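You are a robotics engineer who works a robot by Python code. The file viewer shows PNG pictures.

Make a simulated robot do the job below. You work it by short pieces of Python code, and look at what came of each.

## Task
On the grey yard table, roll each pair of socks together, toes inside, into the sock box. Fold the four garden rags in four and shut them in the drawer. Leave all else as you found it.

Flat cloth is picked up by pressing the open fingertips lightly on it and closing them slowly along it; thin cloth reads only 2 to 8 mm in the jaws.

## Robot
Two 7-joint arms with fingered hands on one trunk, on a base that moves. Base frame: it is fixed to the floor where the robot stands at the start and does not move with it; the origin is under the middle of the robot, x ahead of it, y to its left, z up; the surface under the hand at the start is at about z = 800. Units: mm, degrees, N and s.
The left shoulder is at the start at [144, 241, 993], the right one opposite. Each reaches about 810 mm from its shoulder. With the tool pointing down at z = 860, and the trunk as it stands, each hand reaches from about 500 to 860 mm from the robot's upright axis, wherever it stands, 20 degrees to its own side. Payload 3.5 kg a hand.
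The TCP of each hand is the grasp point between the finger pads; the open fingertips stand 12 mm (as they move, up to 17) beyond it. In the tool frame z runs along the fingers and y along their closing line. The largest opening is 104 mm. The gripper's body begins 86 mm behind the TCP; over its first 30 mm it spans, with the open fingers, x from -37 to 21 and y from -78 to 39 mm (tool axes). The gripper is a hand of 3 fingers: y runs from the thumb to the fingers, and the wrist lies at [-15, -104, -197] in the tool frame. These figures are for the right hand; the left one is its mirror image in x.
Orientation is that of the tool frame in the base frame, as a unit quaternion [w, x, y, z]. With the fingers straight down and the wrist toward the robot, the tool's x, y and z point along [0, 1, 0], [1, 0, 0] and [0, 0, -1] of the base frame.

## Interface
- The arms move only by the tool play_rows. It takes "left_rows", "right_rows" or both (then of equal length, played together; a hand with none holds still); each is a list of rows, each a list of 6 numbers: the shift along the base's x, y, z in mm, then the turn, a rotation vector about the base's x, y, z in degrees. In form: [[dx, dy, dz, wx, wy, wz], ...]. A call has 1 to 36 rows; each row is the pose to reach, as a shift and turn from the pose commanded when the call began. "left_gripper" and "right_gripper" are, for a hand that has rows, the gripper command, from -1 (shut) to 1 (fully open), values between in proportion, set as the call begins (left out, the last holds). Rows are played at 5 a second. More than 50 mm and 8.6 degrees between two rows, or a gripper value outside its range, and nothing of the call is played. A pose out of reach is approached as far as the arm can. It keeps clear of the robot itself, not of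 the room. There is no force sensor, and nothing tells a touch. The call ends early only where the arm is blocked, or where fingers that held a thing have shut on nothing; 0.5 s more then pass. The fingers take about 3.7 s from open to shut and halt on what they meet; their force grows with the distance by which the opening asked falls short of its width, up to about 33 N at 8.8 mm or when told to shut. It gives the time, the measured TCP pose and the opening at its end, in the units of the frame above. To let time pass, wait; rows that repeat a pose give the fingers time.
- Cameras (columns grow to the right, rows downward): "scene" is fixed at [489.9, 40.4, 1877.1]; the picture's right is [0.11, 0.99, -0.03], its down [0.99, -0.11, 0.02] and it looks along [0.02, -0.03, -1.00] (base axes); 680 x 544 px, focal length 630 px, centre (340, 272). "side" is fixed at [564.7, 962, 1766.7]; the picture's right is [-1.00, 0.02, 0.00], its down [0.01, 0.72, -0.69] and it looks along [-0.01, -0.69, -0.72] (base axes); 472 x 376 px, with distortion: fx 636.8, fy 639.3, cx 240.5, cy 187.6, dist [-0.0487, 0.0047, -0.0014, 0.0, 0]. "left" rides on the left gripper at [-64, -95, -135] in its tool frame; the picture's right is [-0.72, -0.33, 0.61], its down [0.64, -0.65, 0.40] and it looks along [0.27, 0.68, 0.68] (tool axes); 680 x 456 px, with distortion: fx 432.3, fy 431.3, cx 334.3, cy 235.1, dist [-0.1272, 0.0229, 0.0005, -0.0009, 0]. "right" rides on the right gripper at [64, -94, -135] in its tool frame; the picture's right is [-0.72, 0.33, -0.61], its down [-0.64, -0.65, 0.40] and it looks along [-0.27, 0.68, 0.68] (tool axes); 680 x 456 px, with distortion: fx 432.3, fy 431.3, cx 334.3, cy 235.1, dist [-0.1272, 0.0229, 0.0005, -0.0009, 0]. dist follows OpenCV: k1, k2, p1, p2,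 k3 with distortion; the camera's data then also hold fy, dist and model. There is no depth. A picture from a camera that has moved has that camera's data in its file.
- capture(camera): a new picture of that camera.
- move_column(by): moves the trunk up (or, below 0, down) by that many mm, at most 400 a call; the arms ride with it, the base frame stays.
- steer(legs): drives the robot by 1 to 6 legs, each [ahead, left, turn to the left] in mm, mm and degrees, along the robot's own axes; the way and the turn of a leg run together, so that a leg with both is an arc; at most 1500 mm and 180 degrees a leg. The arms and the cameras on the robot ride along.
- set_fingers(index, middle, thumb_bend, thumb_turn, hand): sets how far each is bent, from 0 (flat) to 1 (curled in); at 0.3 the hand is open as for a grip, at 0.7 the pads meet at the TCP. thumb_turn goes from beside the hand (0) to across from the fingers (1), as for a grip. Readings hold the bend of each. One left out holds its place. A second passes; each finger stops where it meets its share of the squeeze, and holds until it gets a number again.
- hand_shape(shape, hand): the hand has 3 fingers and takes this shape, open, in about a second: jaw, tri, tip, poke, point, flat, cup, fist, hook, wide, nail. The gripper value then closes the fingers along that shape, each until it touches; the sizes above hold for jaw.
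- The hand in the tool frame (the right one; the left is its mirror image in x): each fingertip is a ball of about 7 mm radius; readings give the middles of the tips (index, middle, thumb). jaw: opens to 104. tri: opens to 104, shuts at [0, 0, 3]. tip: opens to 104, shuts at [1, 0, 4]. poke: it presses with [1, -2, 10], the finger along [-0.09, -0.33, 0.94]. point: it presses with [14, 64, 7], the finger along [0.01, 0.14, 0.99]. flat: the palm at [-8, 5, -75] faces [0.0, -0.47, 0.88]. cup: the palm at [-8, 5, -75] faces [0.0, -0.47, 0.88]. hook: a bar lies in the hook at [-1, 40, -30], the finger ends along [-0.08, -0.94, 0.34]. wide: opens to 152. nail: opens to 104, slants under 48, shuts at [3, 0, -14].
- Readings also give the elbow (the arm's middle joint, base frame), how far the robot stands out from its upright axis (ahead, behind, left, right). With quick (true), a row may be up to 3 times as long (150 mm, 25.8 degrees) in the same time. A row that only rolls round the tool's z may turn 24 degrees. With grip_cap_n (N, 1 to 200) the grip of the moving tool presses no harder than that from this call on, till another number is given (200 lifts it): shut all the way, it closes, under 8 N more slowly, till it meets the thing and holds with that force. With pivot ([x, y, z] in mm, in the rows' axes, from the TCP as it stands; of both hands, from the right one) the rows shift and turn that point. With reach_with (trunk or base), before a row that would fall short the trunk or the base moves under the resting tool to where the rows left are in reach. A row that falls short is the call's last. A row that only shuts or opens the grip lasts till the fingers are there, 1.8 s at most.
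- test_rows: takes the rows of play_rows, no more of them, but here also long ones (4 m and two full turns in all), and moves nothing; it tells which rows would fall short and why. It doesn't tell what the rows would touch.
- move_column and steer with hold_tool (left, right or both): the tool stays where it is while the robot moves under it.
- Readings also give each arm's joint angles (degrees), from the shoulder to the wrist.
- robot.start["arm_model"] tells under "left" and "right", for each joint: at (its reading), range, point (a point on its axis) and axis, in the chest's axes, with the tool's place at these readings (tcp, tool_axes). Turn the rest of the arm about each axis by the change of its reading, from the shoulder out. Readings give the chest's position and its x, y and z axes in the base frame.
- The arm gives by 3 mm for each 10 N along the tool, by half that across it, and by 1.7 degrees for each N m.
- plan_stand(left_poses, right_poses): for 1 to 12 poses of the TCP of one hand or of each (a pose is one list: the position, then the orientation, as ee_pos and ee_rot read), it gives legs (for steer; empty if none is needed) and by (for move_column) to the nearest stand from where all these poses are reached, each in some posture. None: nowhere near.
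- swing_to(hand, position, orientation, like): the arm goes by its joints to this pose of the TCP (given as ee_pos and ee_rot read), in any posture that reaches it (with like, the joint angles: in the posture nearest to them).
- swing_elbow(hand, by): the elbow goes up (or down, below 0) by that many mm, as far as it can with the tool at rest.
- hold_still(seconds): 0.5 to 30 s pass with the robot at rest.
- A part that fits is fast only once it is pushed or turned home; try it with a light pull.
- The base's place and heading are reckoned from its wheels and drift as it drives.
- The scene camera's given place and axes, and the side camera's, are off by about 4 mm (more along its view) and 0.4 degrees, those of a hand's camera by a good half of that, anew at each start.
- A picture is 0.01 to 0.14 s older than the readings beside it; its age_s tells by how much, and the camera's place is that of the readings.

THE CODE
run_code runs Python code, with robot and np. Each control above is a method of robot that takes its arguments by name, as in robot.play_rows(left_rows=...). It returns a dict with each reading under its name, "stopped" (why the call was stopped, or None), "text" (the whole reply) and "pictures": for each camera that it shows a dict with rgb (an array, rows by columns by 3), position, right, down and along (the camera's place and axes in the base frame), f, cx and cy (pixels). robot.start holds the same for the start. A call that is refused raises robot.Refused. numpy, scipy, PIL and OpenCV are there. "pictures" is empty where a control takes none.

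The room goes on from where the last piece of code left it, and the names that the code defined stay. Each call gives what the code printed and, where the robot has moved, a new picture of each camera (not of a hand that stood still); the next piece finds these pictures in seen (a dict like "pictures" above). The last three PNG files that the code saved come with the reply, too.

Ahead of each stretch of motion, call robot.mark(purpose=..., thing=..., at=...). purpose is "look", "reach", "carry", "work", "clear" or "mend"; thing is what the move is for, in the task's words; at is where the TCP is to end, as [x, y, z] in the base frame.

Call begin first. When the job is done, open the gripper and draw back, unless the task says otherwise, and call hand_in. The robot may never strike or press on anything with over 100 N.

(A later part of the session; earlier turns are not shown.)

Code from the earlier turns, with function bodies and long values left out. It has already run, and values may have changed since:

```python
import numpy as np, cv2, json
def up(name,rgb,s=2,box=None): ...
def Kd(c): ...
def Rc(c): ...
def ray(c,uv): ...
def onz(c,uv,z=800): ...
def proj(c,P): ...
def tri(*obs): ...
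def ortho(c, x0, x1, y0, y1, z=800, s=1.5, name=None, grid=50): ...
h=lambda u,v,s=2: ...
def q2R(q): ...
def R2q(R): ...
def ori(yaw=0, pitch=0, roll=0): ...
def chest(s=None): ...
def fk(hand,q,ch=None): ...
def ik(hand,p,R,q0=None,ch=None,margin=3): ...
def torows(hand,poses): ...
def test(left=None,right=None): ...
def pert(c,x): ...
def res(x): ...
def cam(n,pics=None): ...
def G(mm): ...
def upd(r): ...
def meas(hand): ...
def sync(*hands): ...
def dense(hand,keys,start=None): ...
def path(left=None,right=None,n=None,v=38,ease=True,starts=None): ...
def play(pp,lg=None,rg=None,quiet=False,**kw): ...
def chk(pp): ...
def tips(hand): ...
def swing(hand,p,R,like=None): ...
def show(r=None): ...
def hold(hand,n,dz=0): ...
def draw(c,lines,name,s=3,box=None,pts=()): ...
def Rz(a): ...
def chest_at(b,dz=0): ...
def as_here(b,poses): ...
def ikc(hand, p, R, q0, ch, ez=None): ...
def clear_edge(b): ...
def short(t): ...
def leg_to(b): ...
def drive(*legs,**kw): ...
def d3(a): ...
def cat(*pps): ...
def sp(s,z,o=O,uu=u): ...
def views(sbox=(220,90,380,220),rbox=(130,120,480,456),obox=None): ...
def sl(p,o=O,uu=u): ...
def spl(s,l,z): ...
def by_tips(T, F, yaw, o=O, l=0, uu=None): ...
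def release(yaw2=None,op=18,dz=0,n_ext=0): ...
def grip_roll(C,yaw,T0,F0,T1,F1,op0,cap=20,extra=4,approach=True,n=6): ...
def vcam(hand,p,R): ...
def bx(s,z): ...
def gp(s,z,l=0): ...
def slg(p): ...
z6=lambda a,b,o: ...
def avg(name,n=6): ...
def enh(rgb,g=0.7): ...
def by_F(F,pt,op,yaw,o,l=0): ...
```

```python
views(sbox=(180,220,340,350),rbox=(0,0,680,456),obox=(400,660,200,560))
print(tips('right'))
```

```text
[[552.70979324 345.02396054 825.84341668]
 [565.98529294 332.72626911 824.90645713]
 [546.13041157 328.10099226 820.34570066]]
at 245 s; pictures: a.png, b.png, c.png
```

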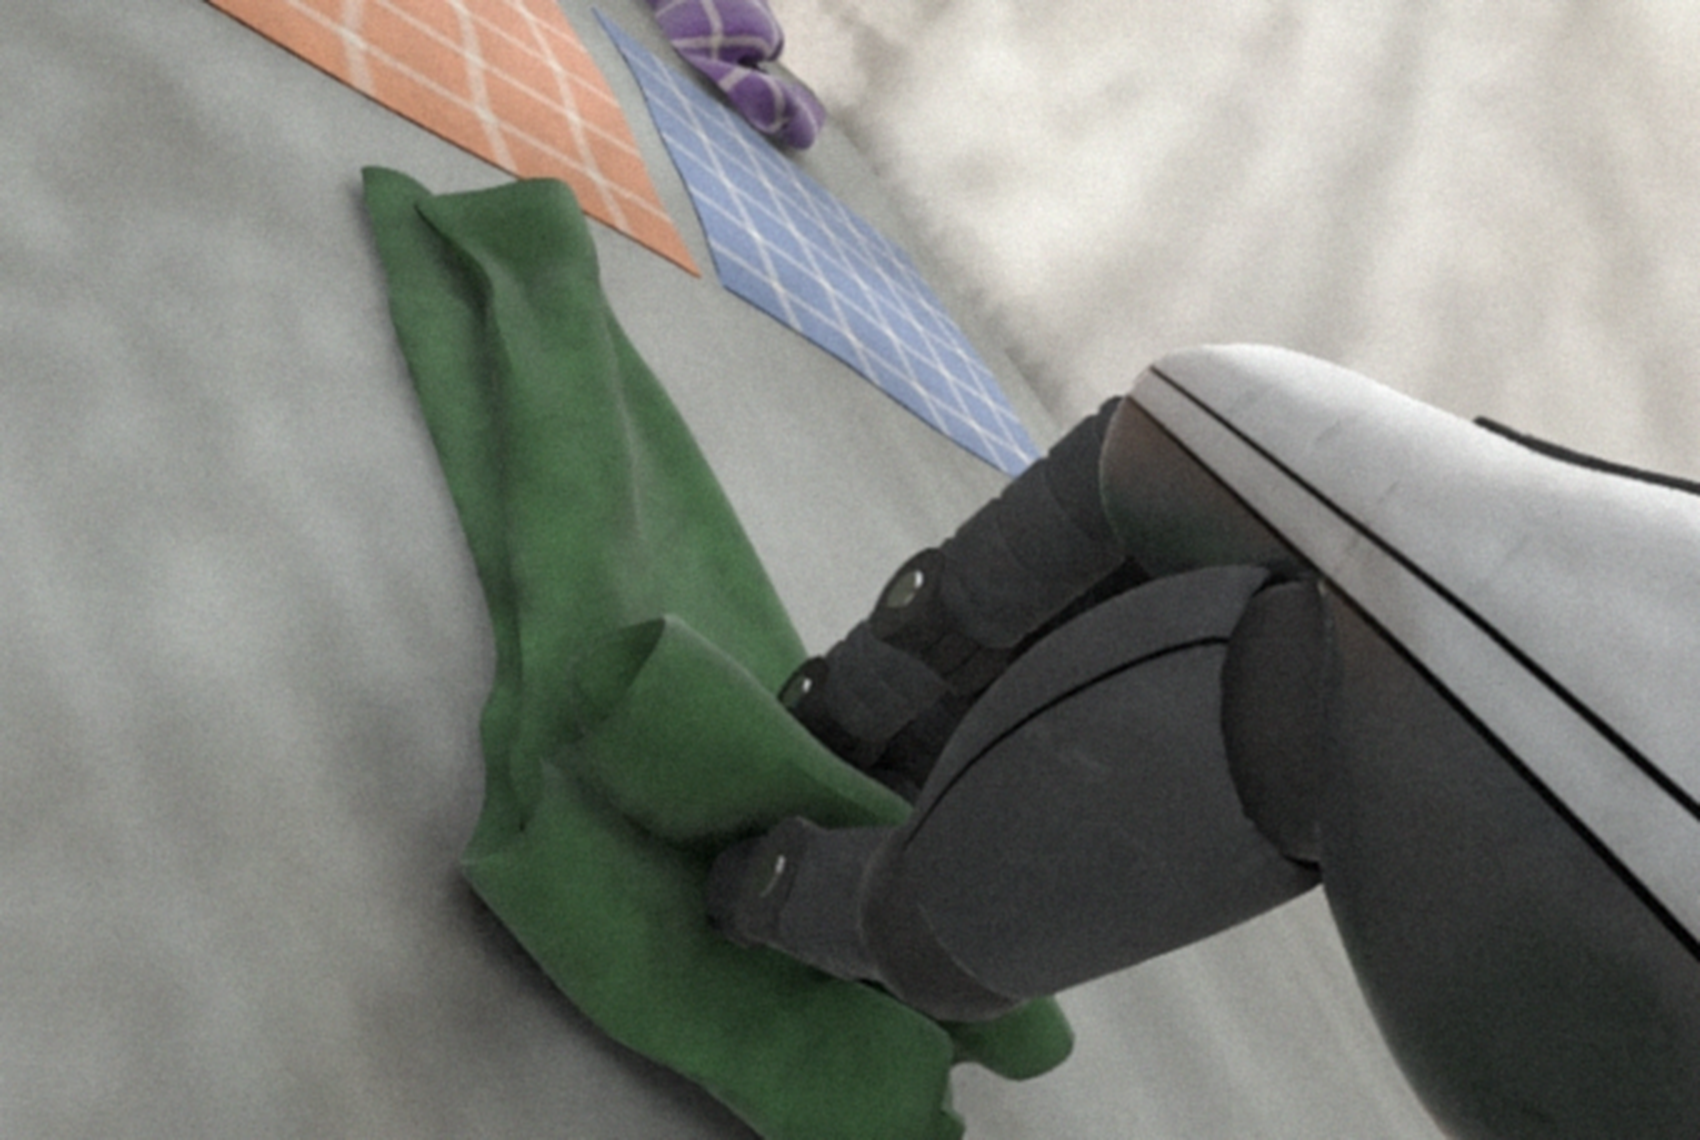

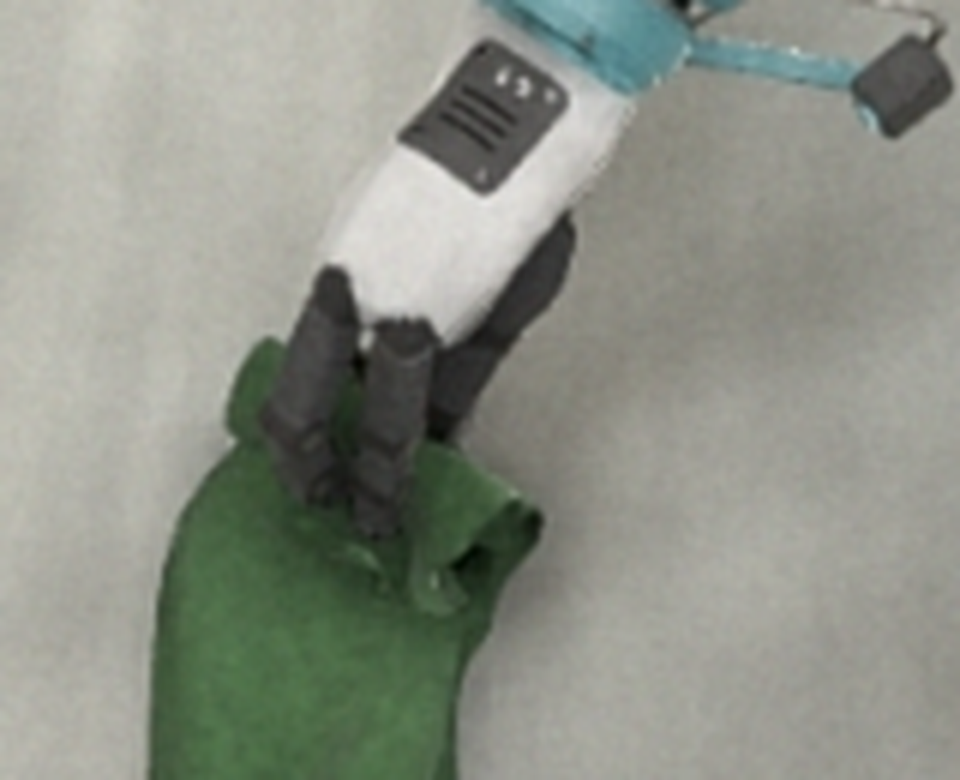

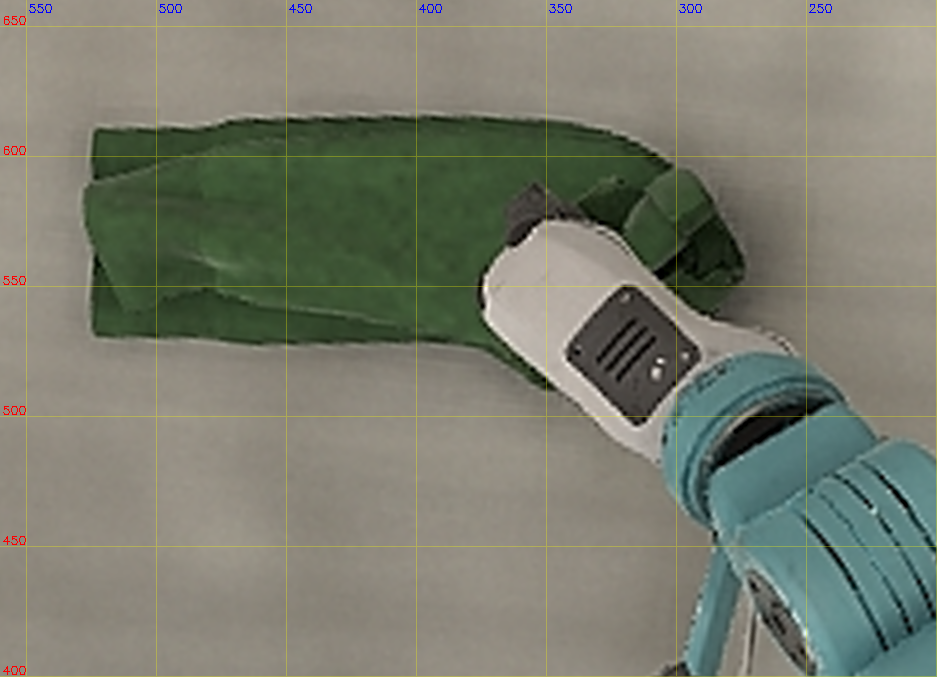

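```python
robot.mark(purpose='work',thing='green pair of socks (roll)',at=[565,360,834])
pp=path(right=[(np.array([553,337,846.]),ori(50,12)),(np.array([555,340,856.]),ori(54,-16)),(np.array([560,349,852.]),ori(60,-44)),(np.array([565,360,835.]),ori(64,-60))],n=14)
if chk(pp): play(pp)
views(sbox=(180,220,340,350),rbox=(0,0,680,456),obox=(400,660,200,560))
```

```text
t=248.4 stop=None base=[83.0, 620.5, -4.6] chest=[204.7, 611.9, 1002.9]
 left p=[ 625.5 1034.5 1059.9] err=[ 0.1  0.3 -0.1] aerr=0.0 open=35.8 q=[131, 79, -62, 107, 77, -102, 37] elb=[338.0, 1135.0, 1038.0]
 right p=[564.6 360.8 833.6] err=[-0.4  0.8 -1.4] aerr=0.2 open=0.0 q=[126, 26, -107, 94, 102, -103, -4] elb=[467.0, 238.0, 1066.0]
at 248 s; pictures: scene, right, side, a.png, b.png, c.png
```

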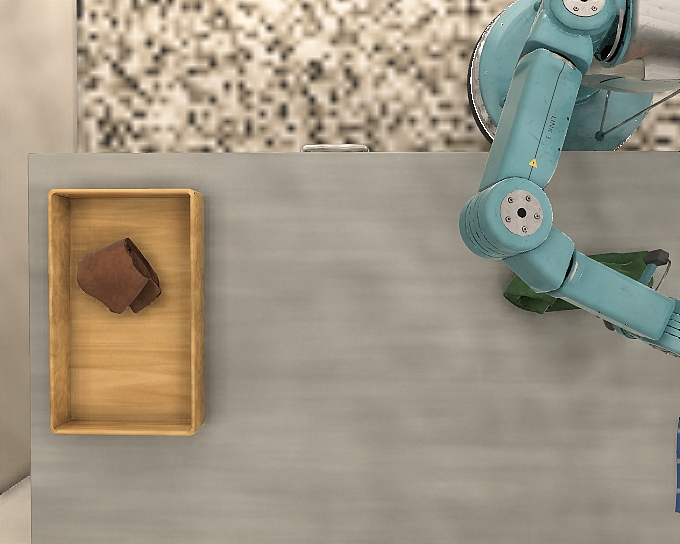

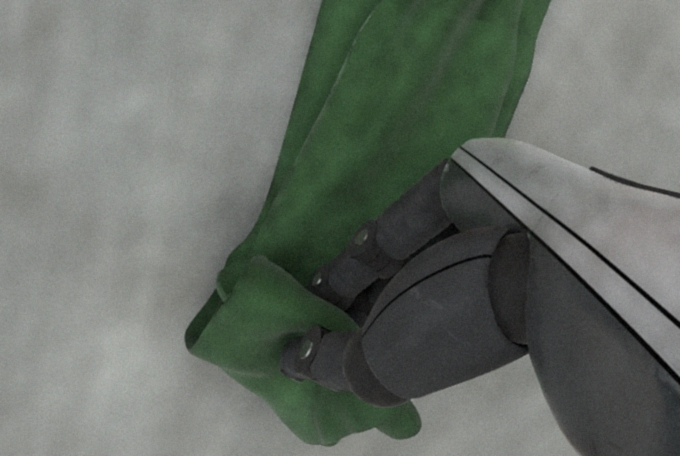

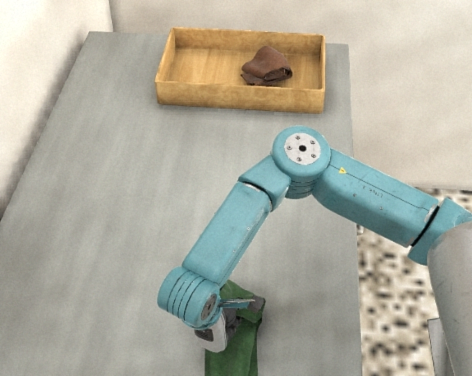

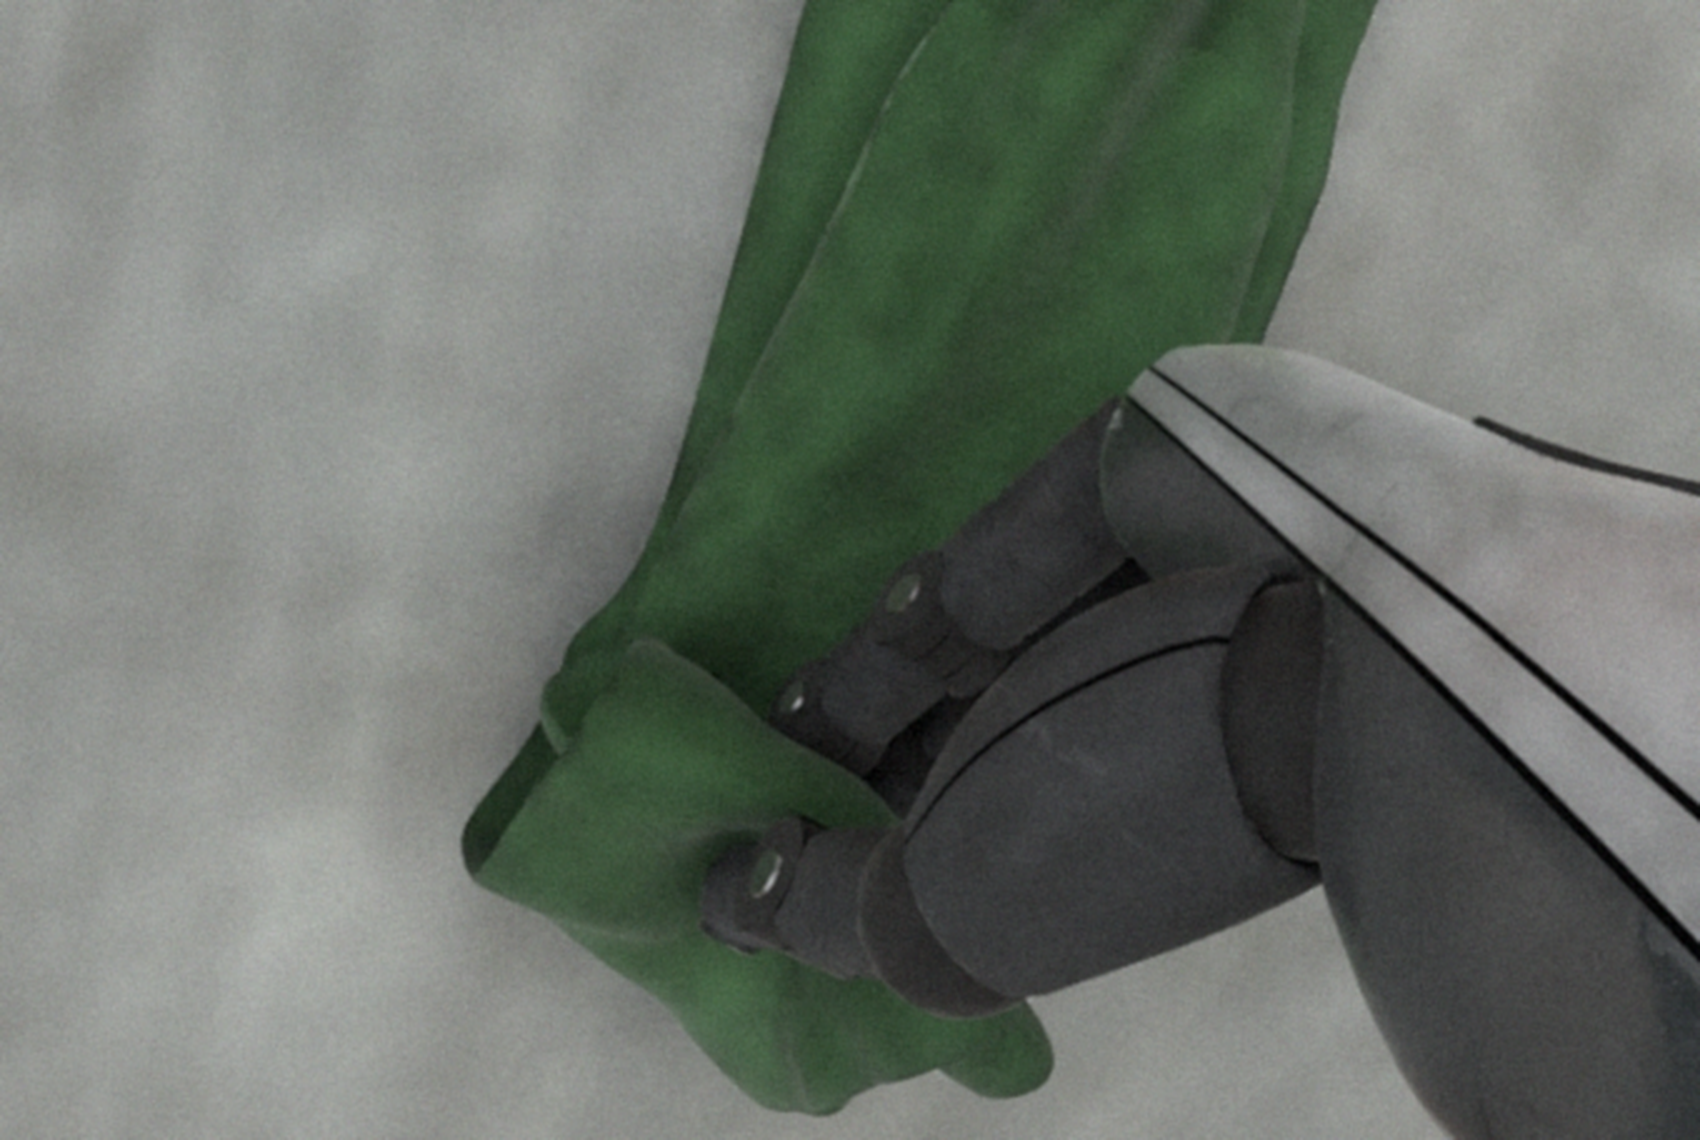

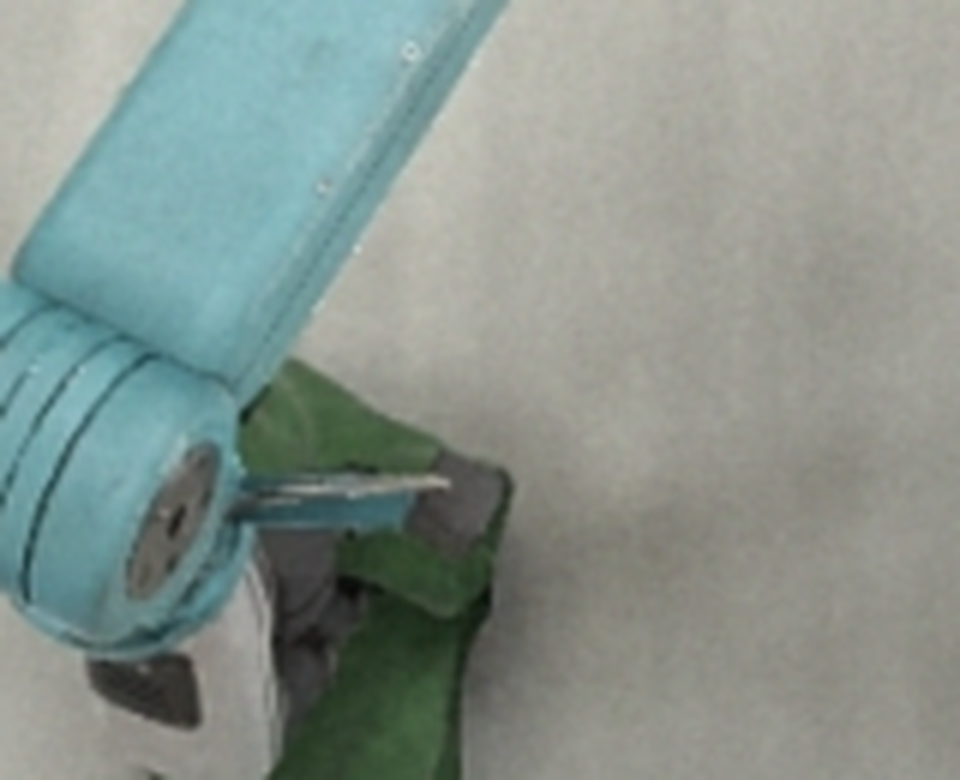

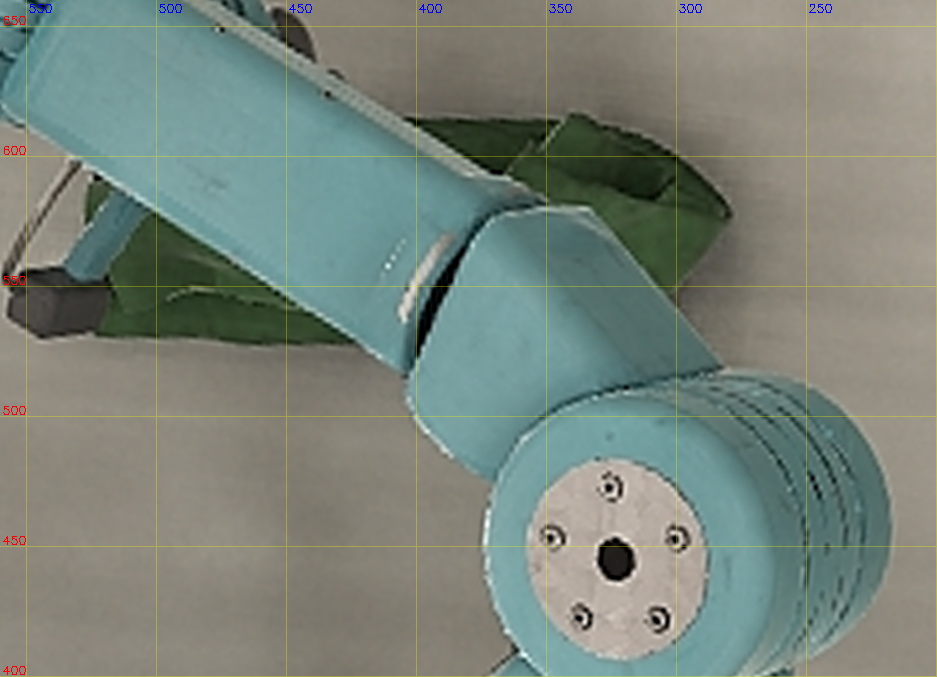

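```python
robot.mark(purpose='work',thing='green pair of socks (roll)',at=[565,362,885])
release(op=18,dz=2)
pp=path(right=[(np.array([576,386,868.]),ori(66,-12)),(np.array([566,366,888.]),ori(68,14))],n=8)
if chk(pp): play(pp,rg=40)
views(sbox=(180,220,340,350),rbox=(0,0,680,456),obox=(400,660,200,560))
```

```text
t=252.2 stop=None base=[83.0, 620.6, -4.6] chest=[204.4, 611.9, 1003.2]
 left p=[ 625.3 1034.5 1060.2] err=[-0.1  0.3  0.2] aerr=0.0 open=35.8 q=[131, 79, -62, 107, 77, -102, 37] elb=[338.0, 1135.0, 1038.0]
 right p=[566.2 365.9 886.9] err=[ 0.2 -0.1 -1.1] aerr=0.1 open=39.8 q=[111, 74, -80, 116, 124, -56, -37] elb=[288.0, 80.0, 1004.0]
at 252 s; pictures: scene, right, side, a.png, b.png, c.png
```

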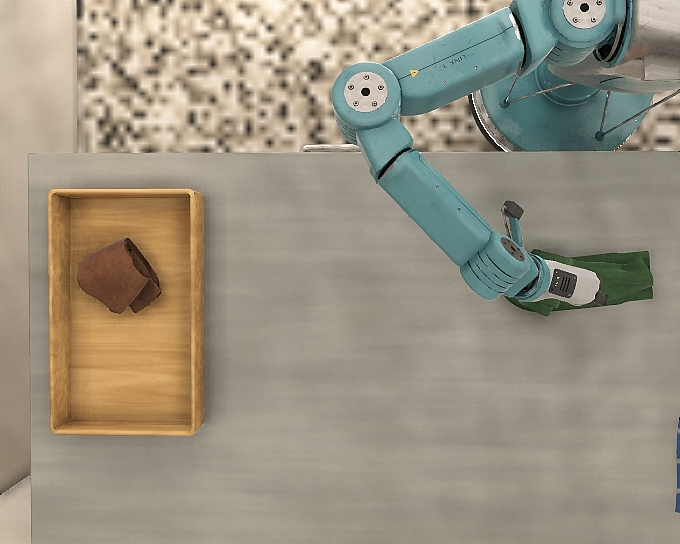

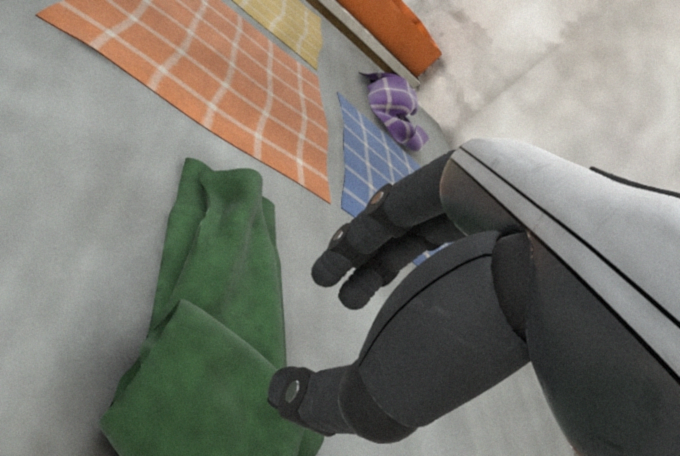

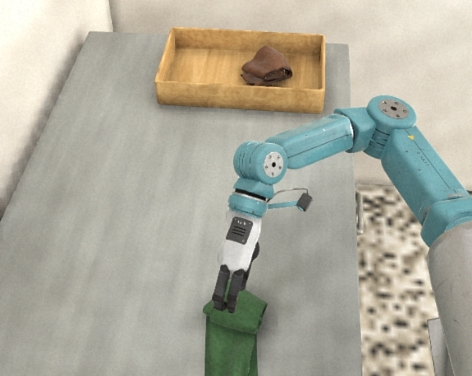

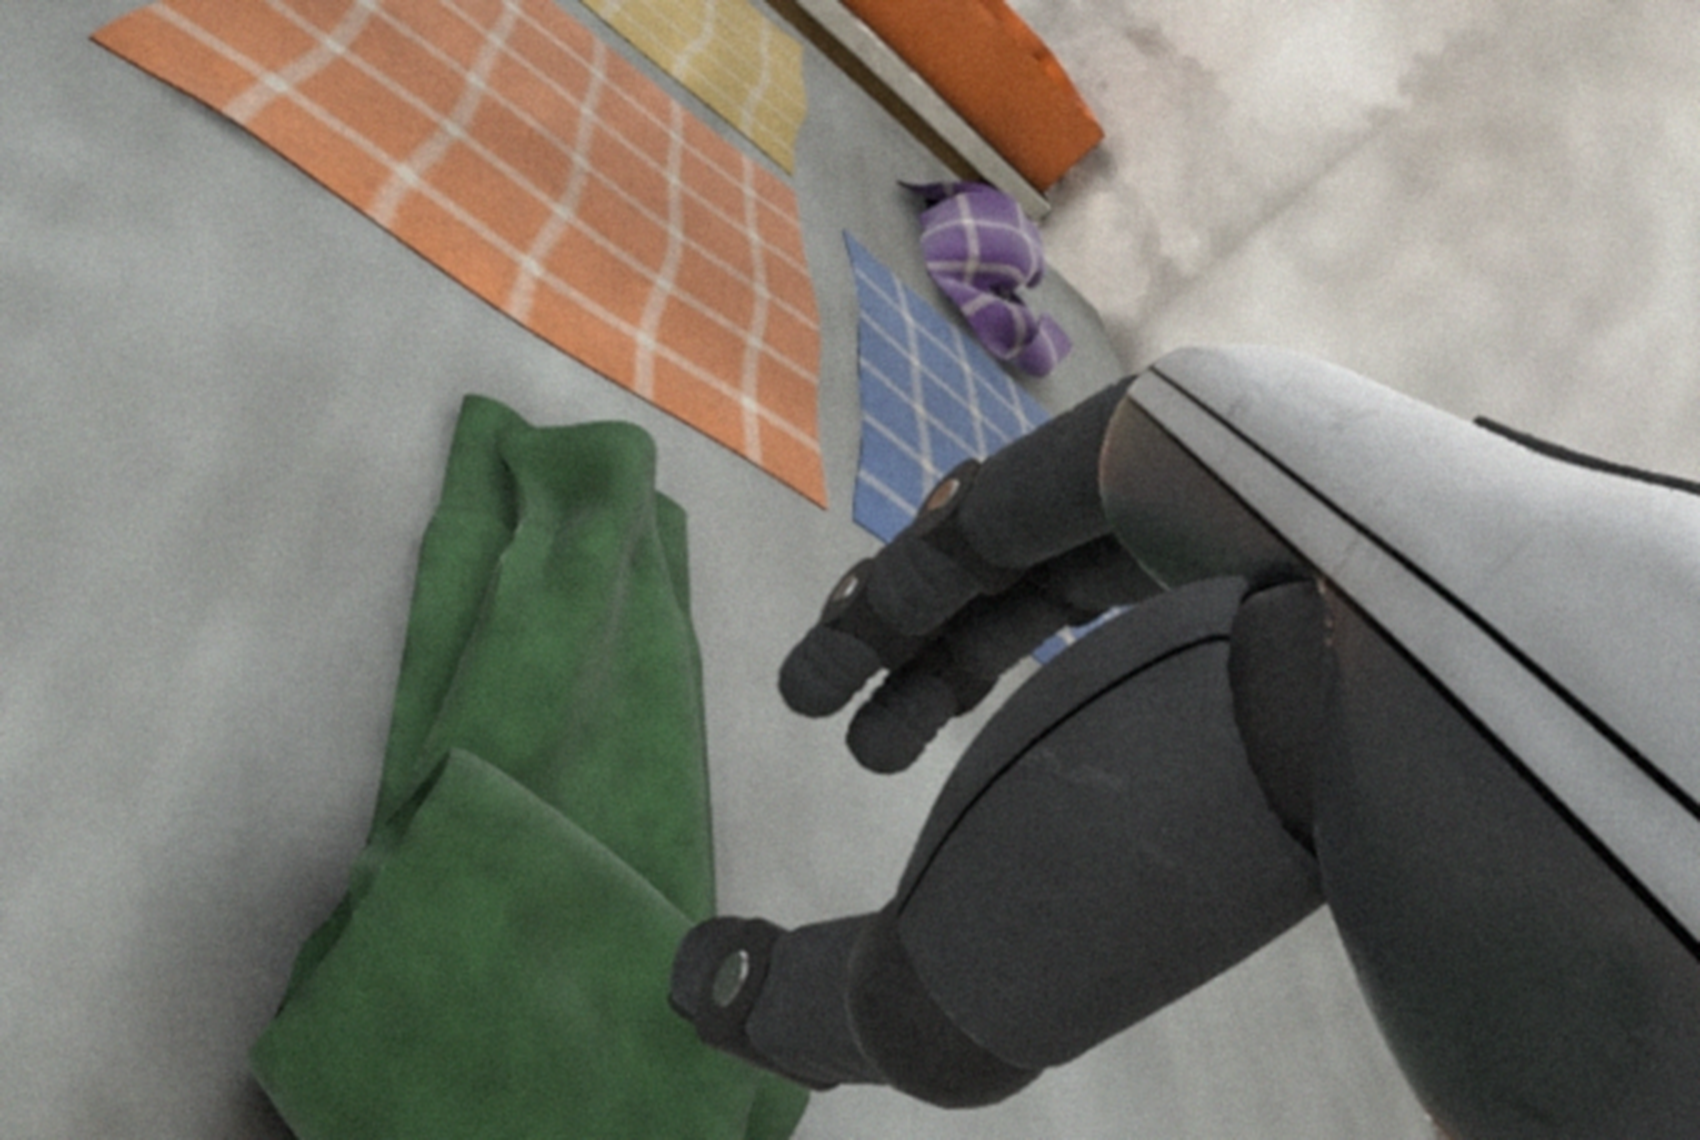

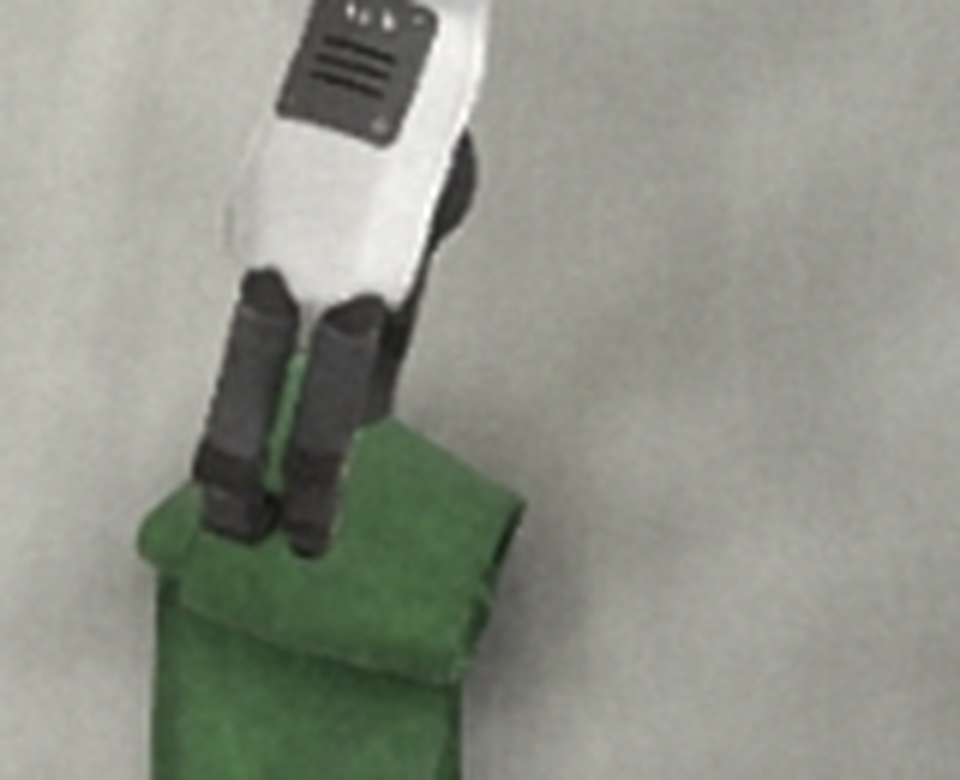

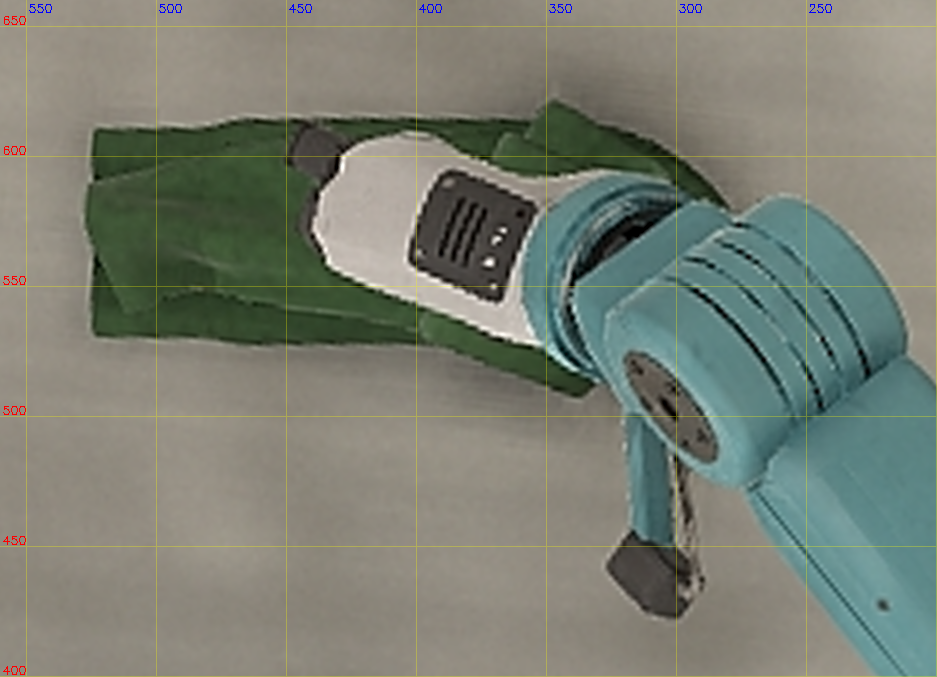

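```python
cr=cam('right',seen) if True else None
cs=cam('side');cc=cam('scene')
def S(u,v): return (180+u/6-0.42,220+v/6-0.42)
def Rr(u,v): return (u/2.5-0.3,v/2.5-0.3)
print(tri((cr,Rr(452,748)),(cs,S(460,680))))
print(tri((cr,Rr(250,1050)),(cs,S(525,500))))
print(tri((cs,S(180,600)),(cc,proj(cc,np.array([608,370,815.])))))
print(tri((cs,S(138,538)),(cc,proj(cc,np.array([621,347,815.])))))
```

```text
(array([529.4, 395. , 829.6]), [1.0, 1.0])
(array([506.8, 333.4, 825.4]), [0.6, 0.6])
(array([607.1, 366.4, 826.6]), [0.4, 0.4])
(array([620. , 344.2, 824.8]), [0.2, 0.2])
at 252 s; pictures: none, as the robot has not moved
```

```python
robot.mark(purpose='work',thing='green pair of socks (roll)',at=[562,364,828])
grip_roll((567,381),71,(-60,822),(2,831),(-27,821),(-11,826),48,cap=20,extra=4,n=7)
views(sbox=(180,220,340,350),rbox=(0,0,680,456),obox=(400,660,200,560))
```

```text
[array([  2.7,   6.6, 829.4]), array([  2.5,  -9.4, 829.5]), array([-60.3,   0. , 821.5])] 46.5
t=257.1 stop=None base=[83.0, 620.6, -4.6] chest=[203.9, 612.0, 1004.1]
 left p=[ 625.2 1034.5 1060.2] err=[-0.2  0.3  0.2] aerr=0.0 open=35.8 q=[131, 79, -62, 107, 77, -102, 37] elb=[337.0, 1135.0, 1039.0]
 right p=[560.1 362.1 827.1] err=[-0.4  0.1  0.3] aerr=0.3 open=0.0 q=[103, 77, -85, 115, 128, -49, -53] elb=[276.0, 77.0, 988.0]
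[array([-14.8,   6.5, 823. ]), array([-13.6, -10.9, 824.3]), array([-3.580e+01, -2.000e-01,  8.188e+02])]
at 257 s; pictures: scene, right, side, a.png, b.png, c.png
```

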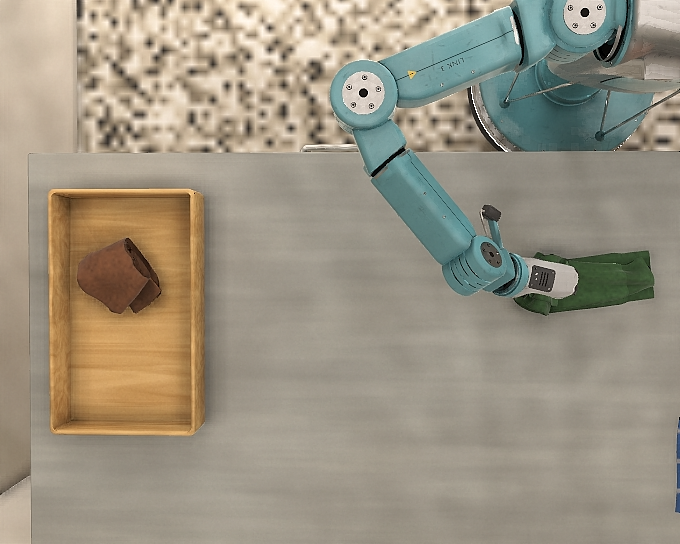

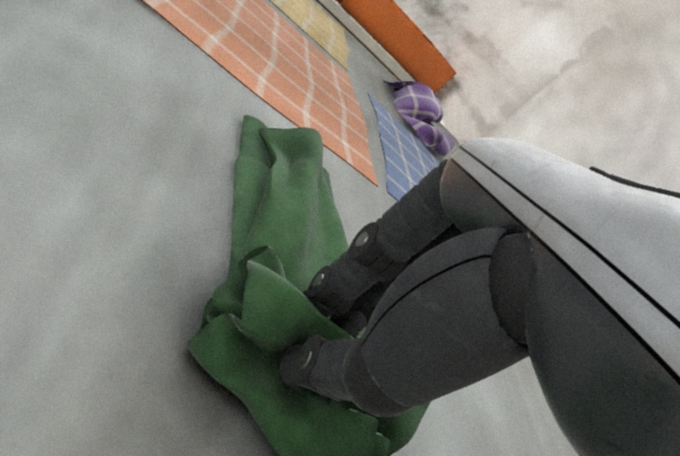

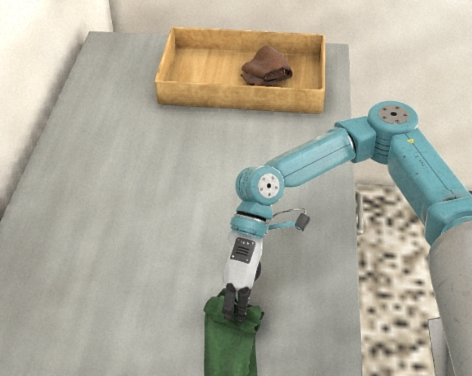

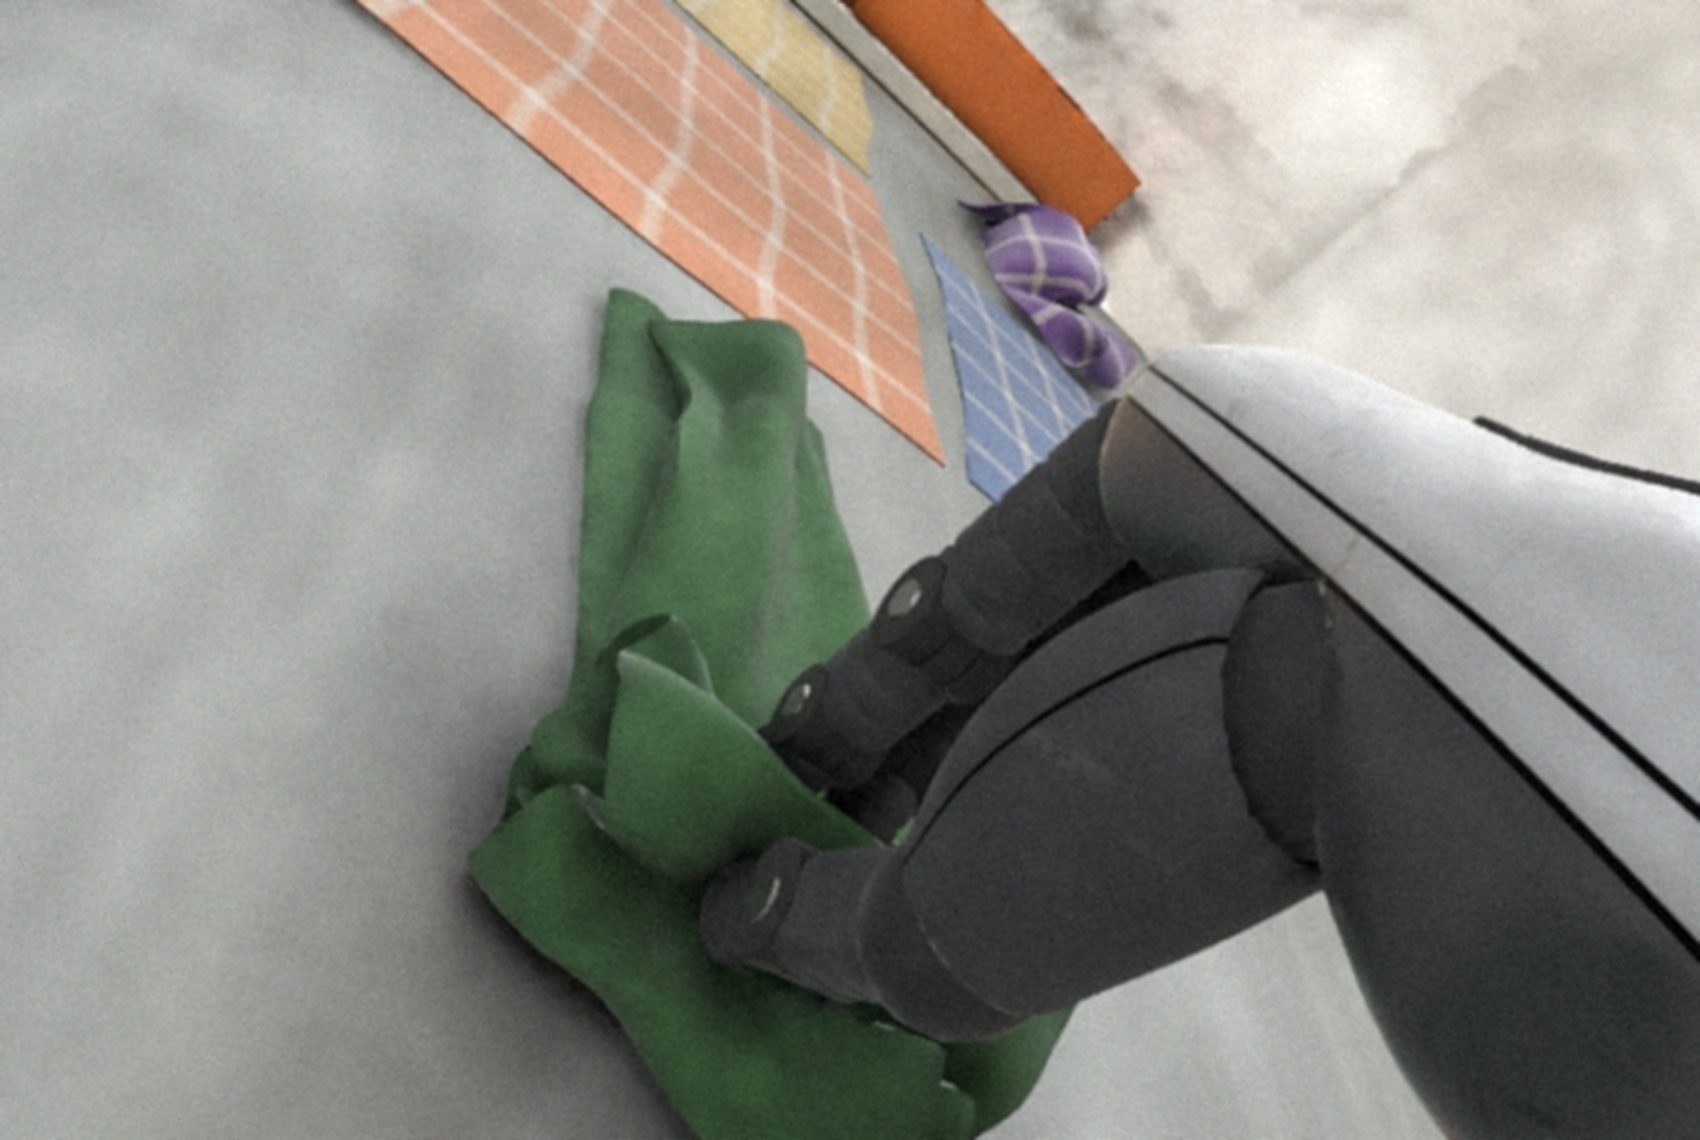

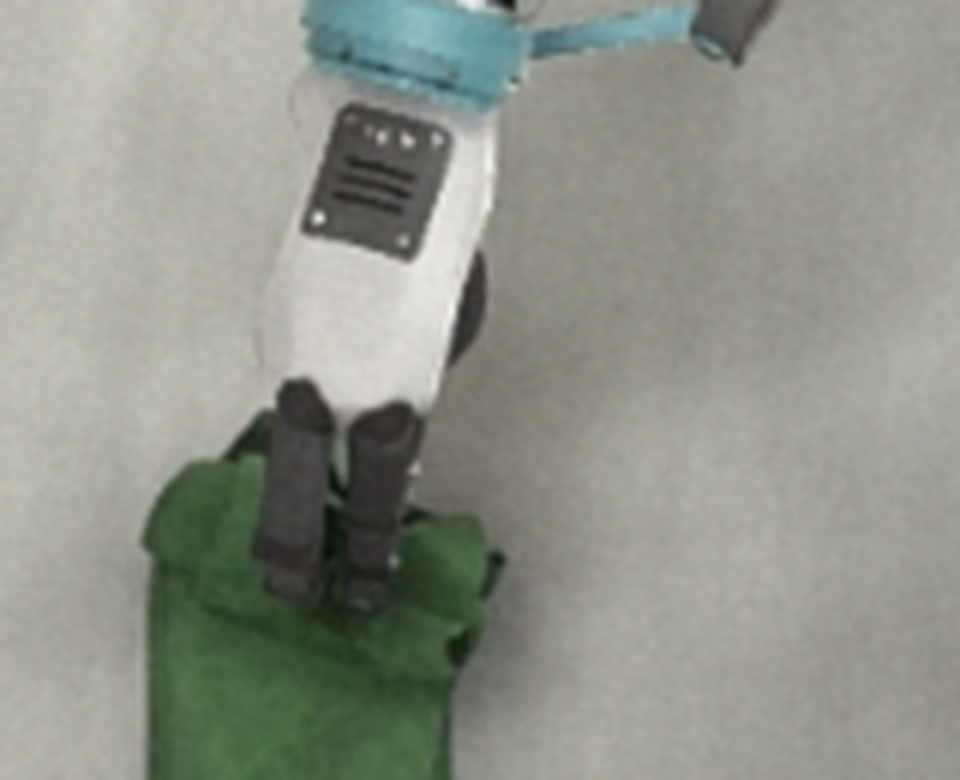

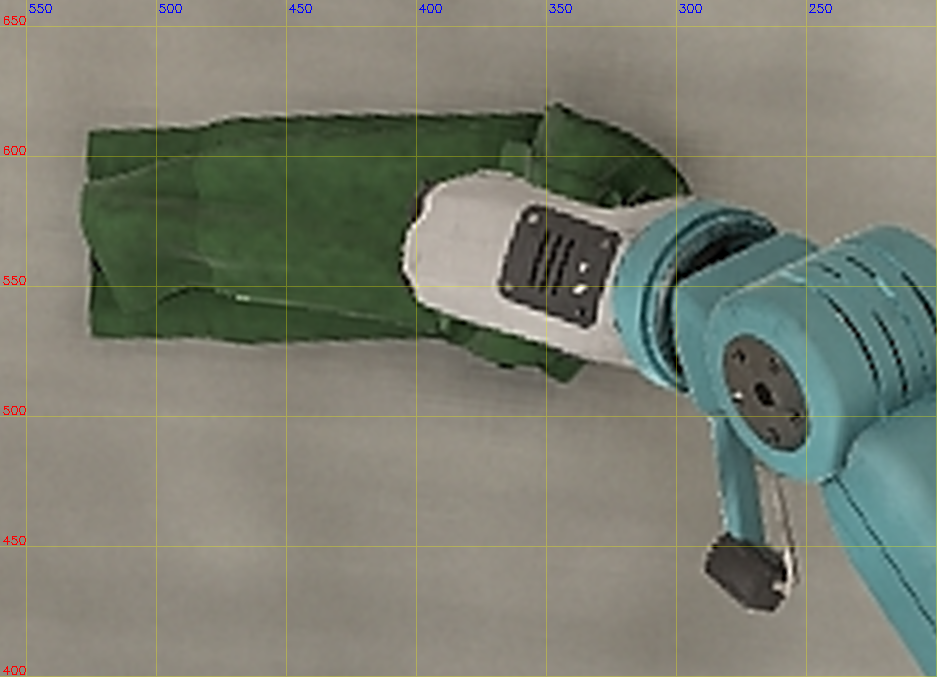

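```python
robot.mark(purpose='work',thing='green pair of socks (roll)',at=[569,388,836])
pp=path(right=[(np.array([559,359,845.]),ori(72,8)),(np.array([559,358,857.]),ori(74,-22)),(np.array([562,366,855.]),ori(78,-50)),(np.array([566,378,846.]),ori(80,-60)),(np.array([568,390,837.]),ori(82,-61))],n=15)
if chk(pp): play(pp)
views(sbox=(180,220,340,350),rbox=(0,0,680,456),obox=(400,660,200,560))
```

```text
t=260.6 stop=None base=[83.1, 620.5, -4.6] chest=[204.7, 611.8, 1002.7]
 left p=[ 625.4 1034.3 1060.3] err=[0.  0.1 0.3] aerr=0.0 open=35.8 q=[131, 79, -62, 107, 77, -102, 37] elb=[338.0, 1135.0, 1038.0]
 right p=[567.4 390.5 835.7] err=[-0.6  0.5 -1.3] aerr=0.1 open=0.0 q=[128, 21, -107, 99, 100, -101, -13] elb=[475.0, 264.0, 1077.0]
at 261 s; pictures: scene, right, side, a.png, b.png, c.png
```

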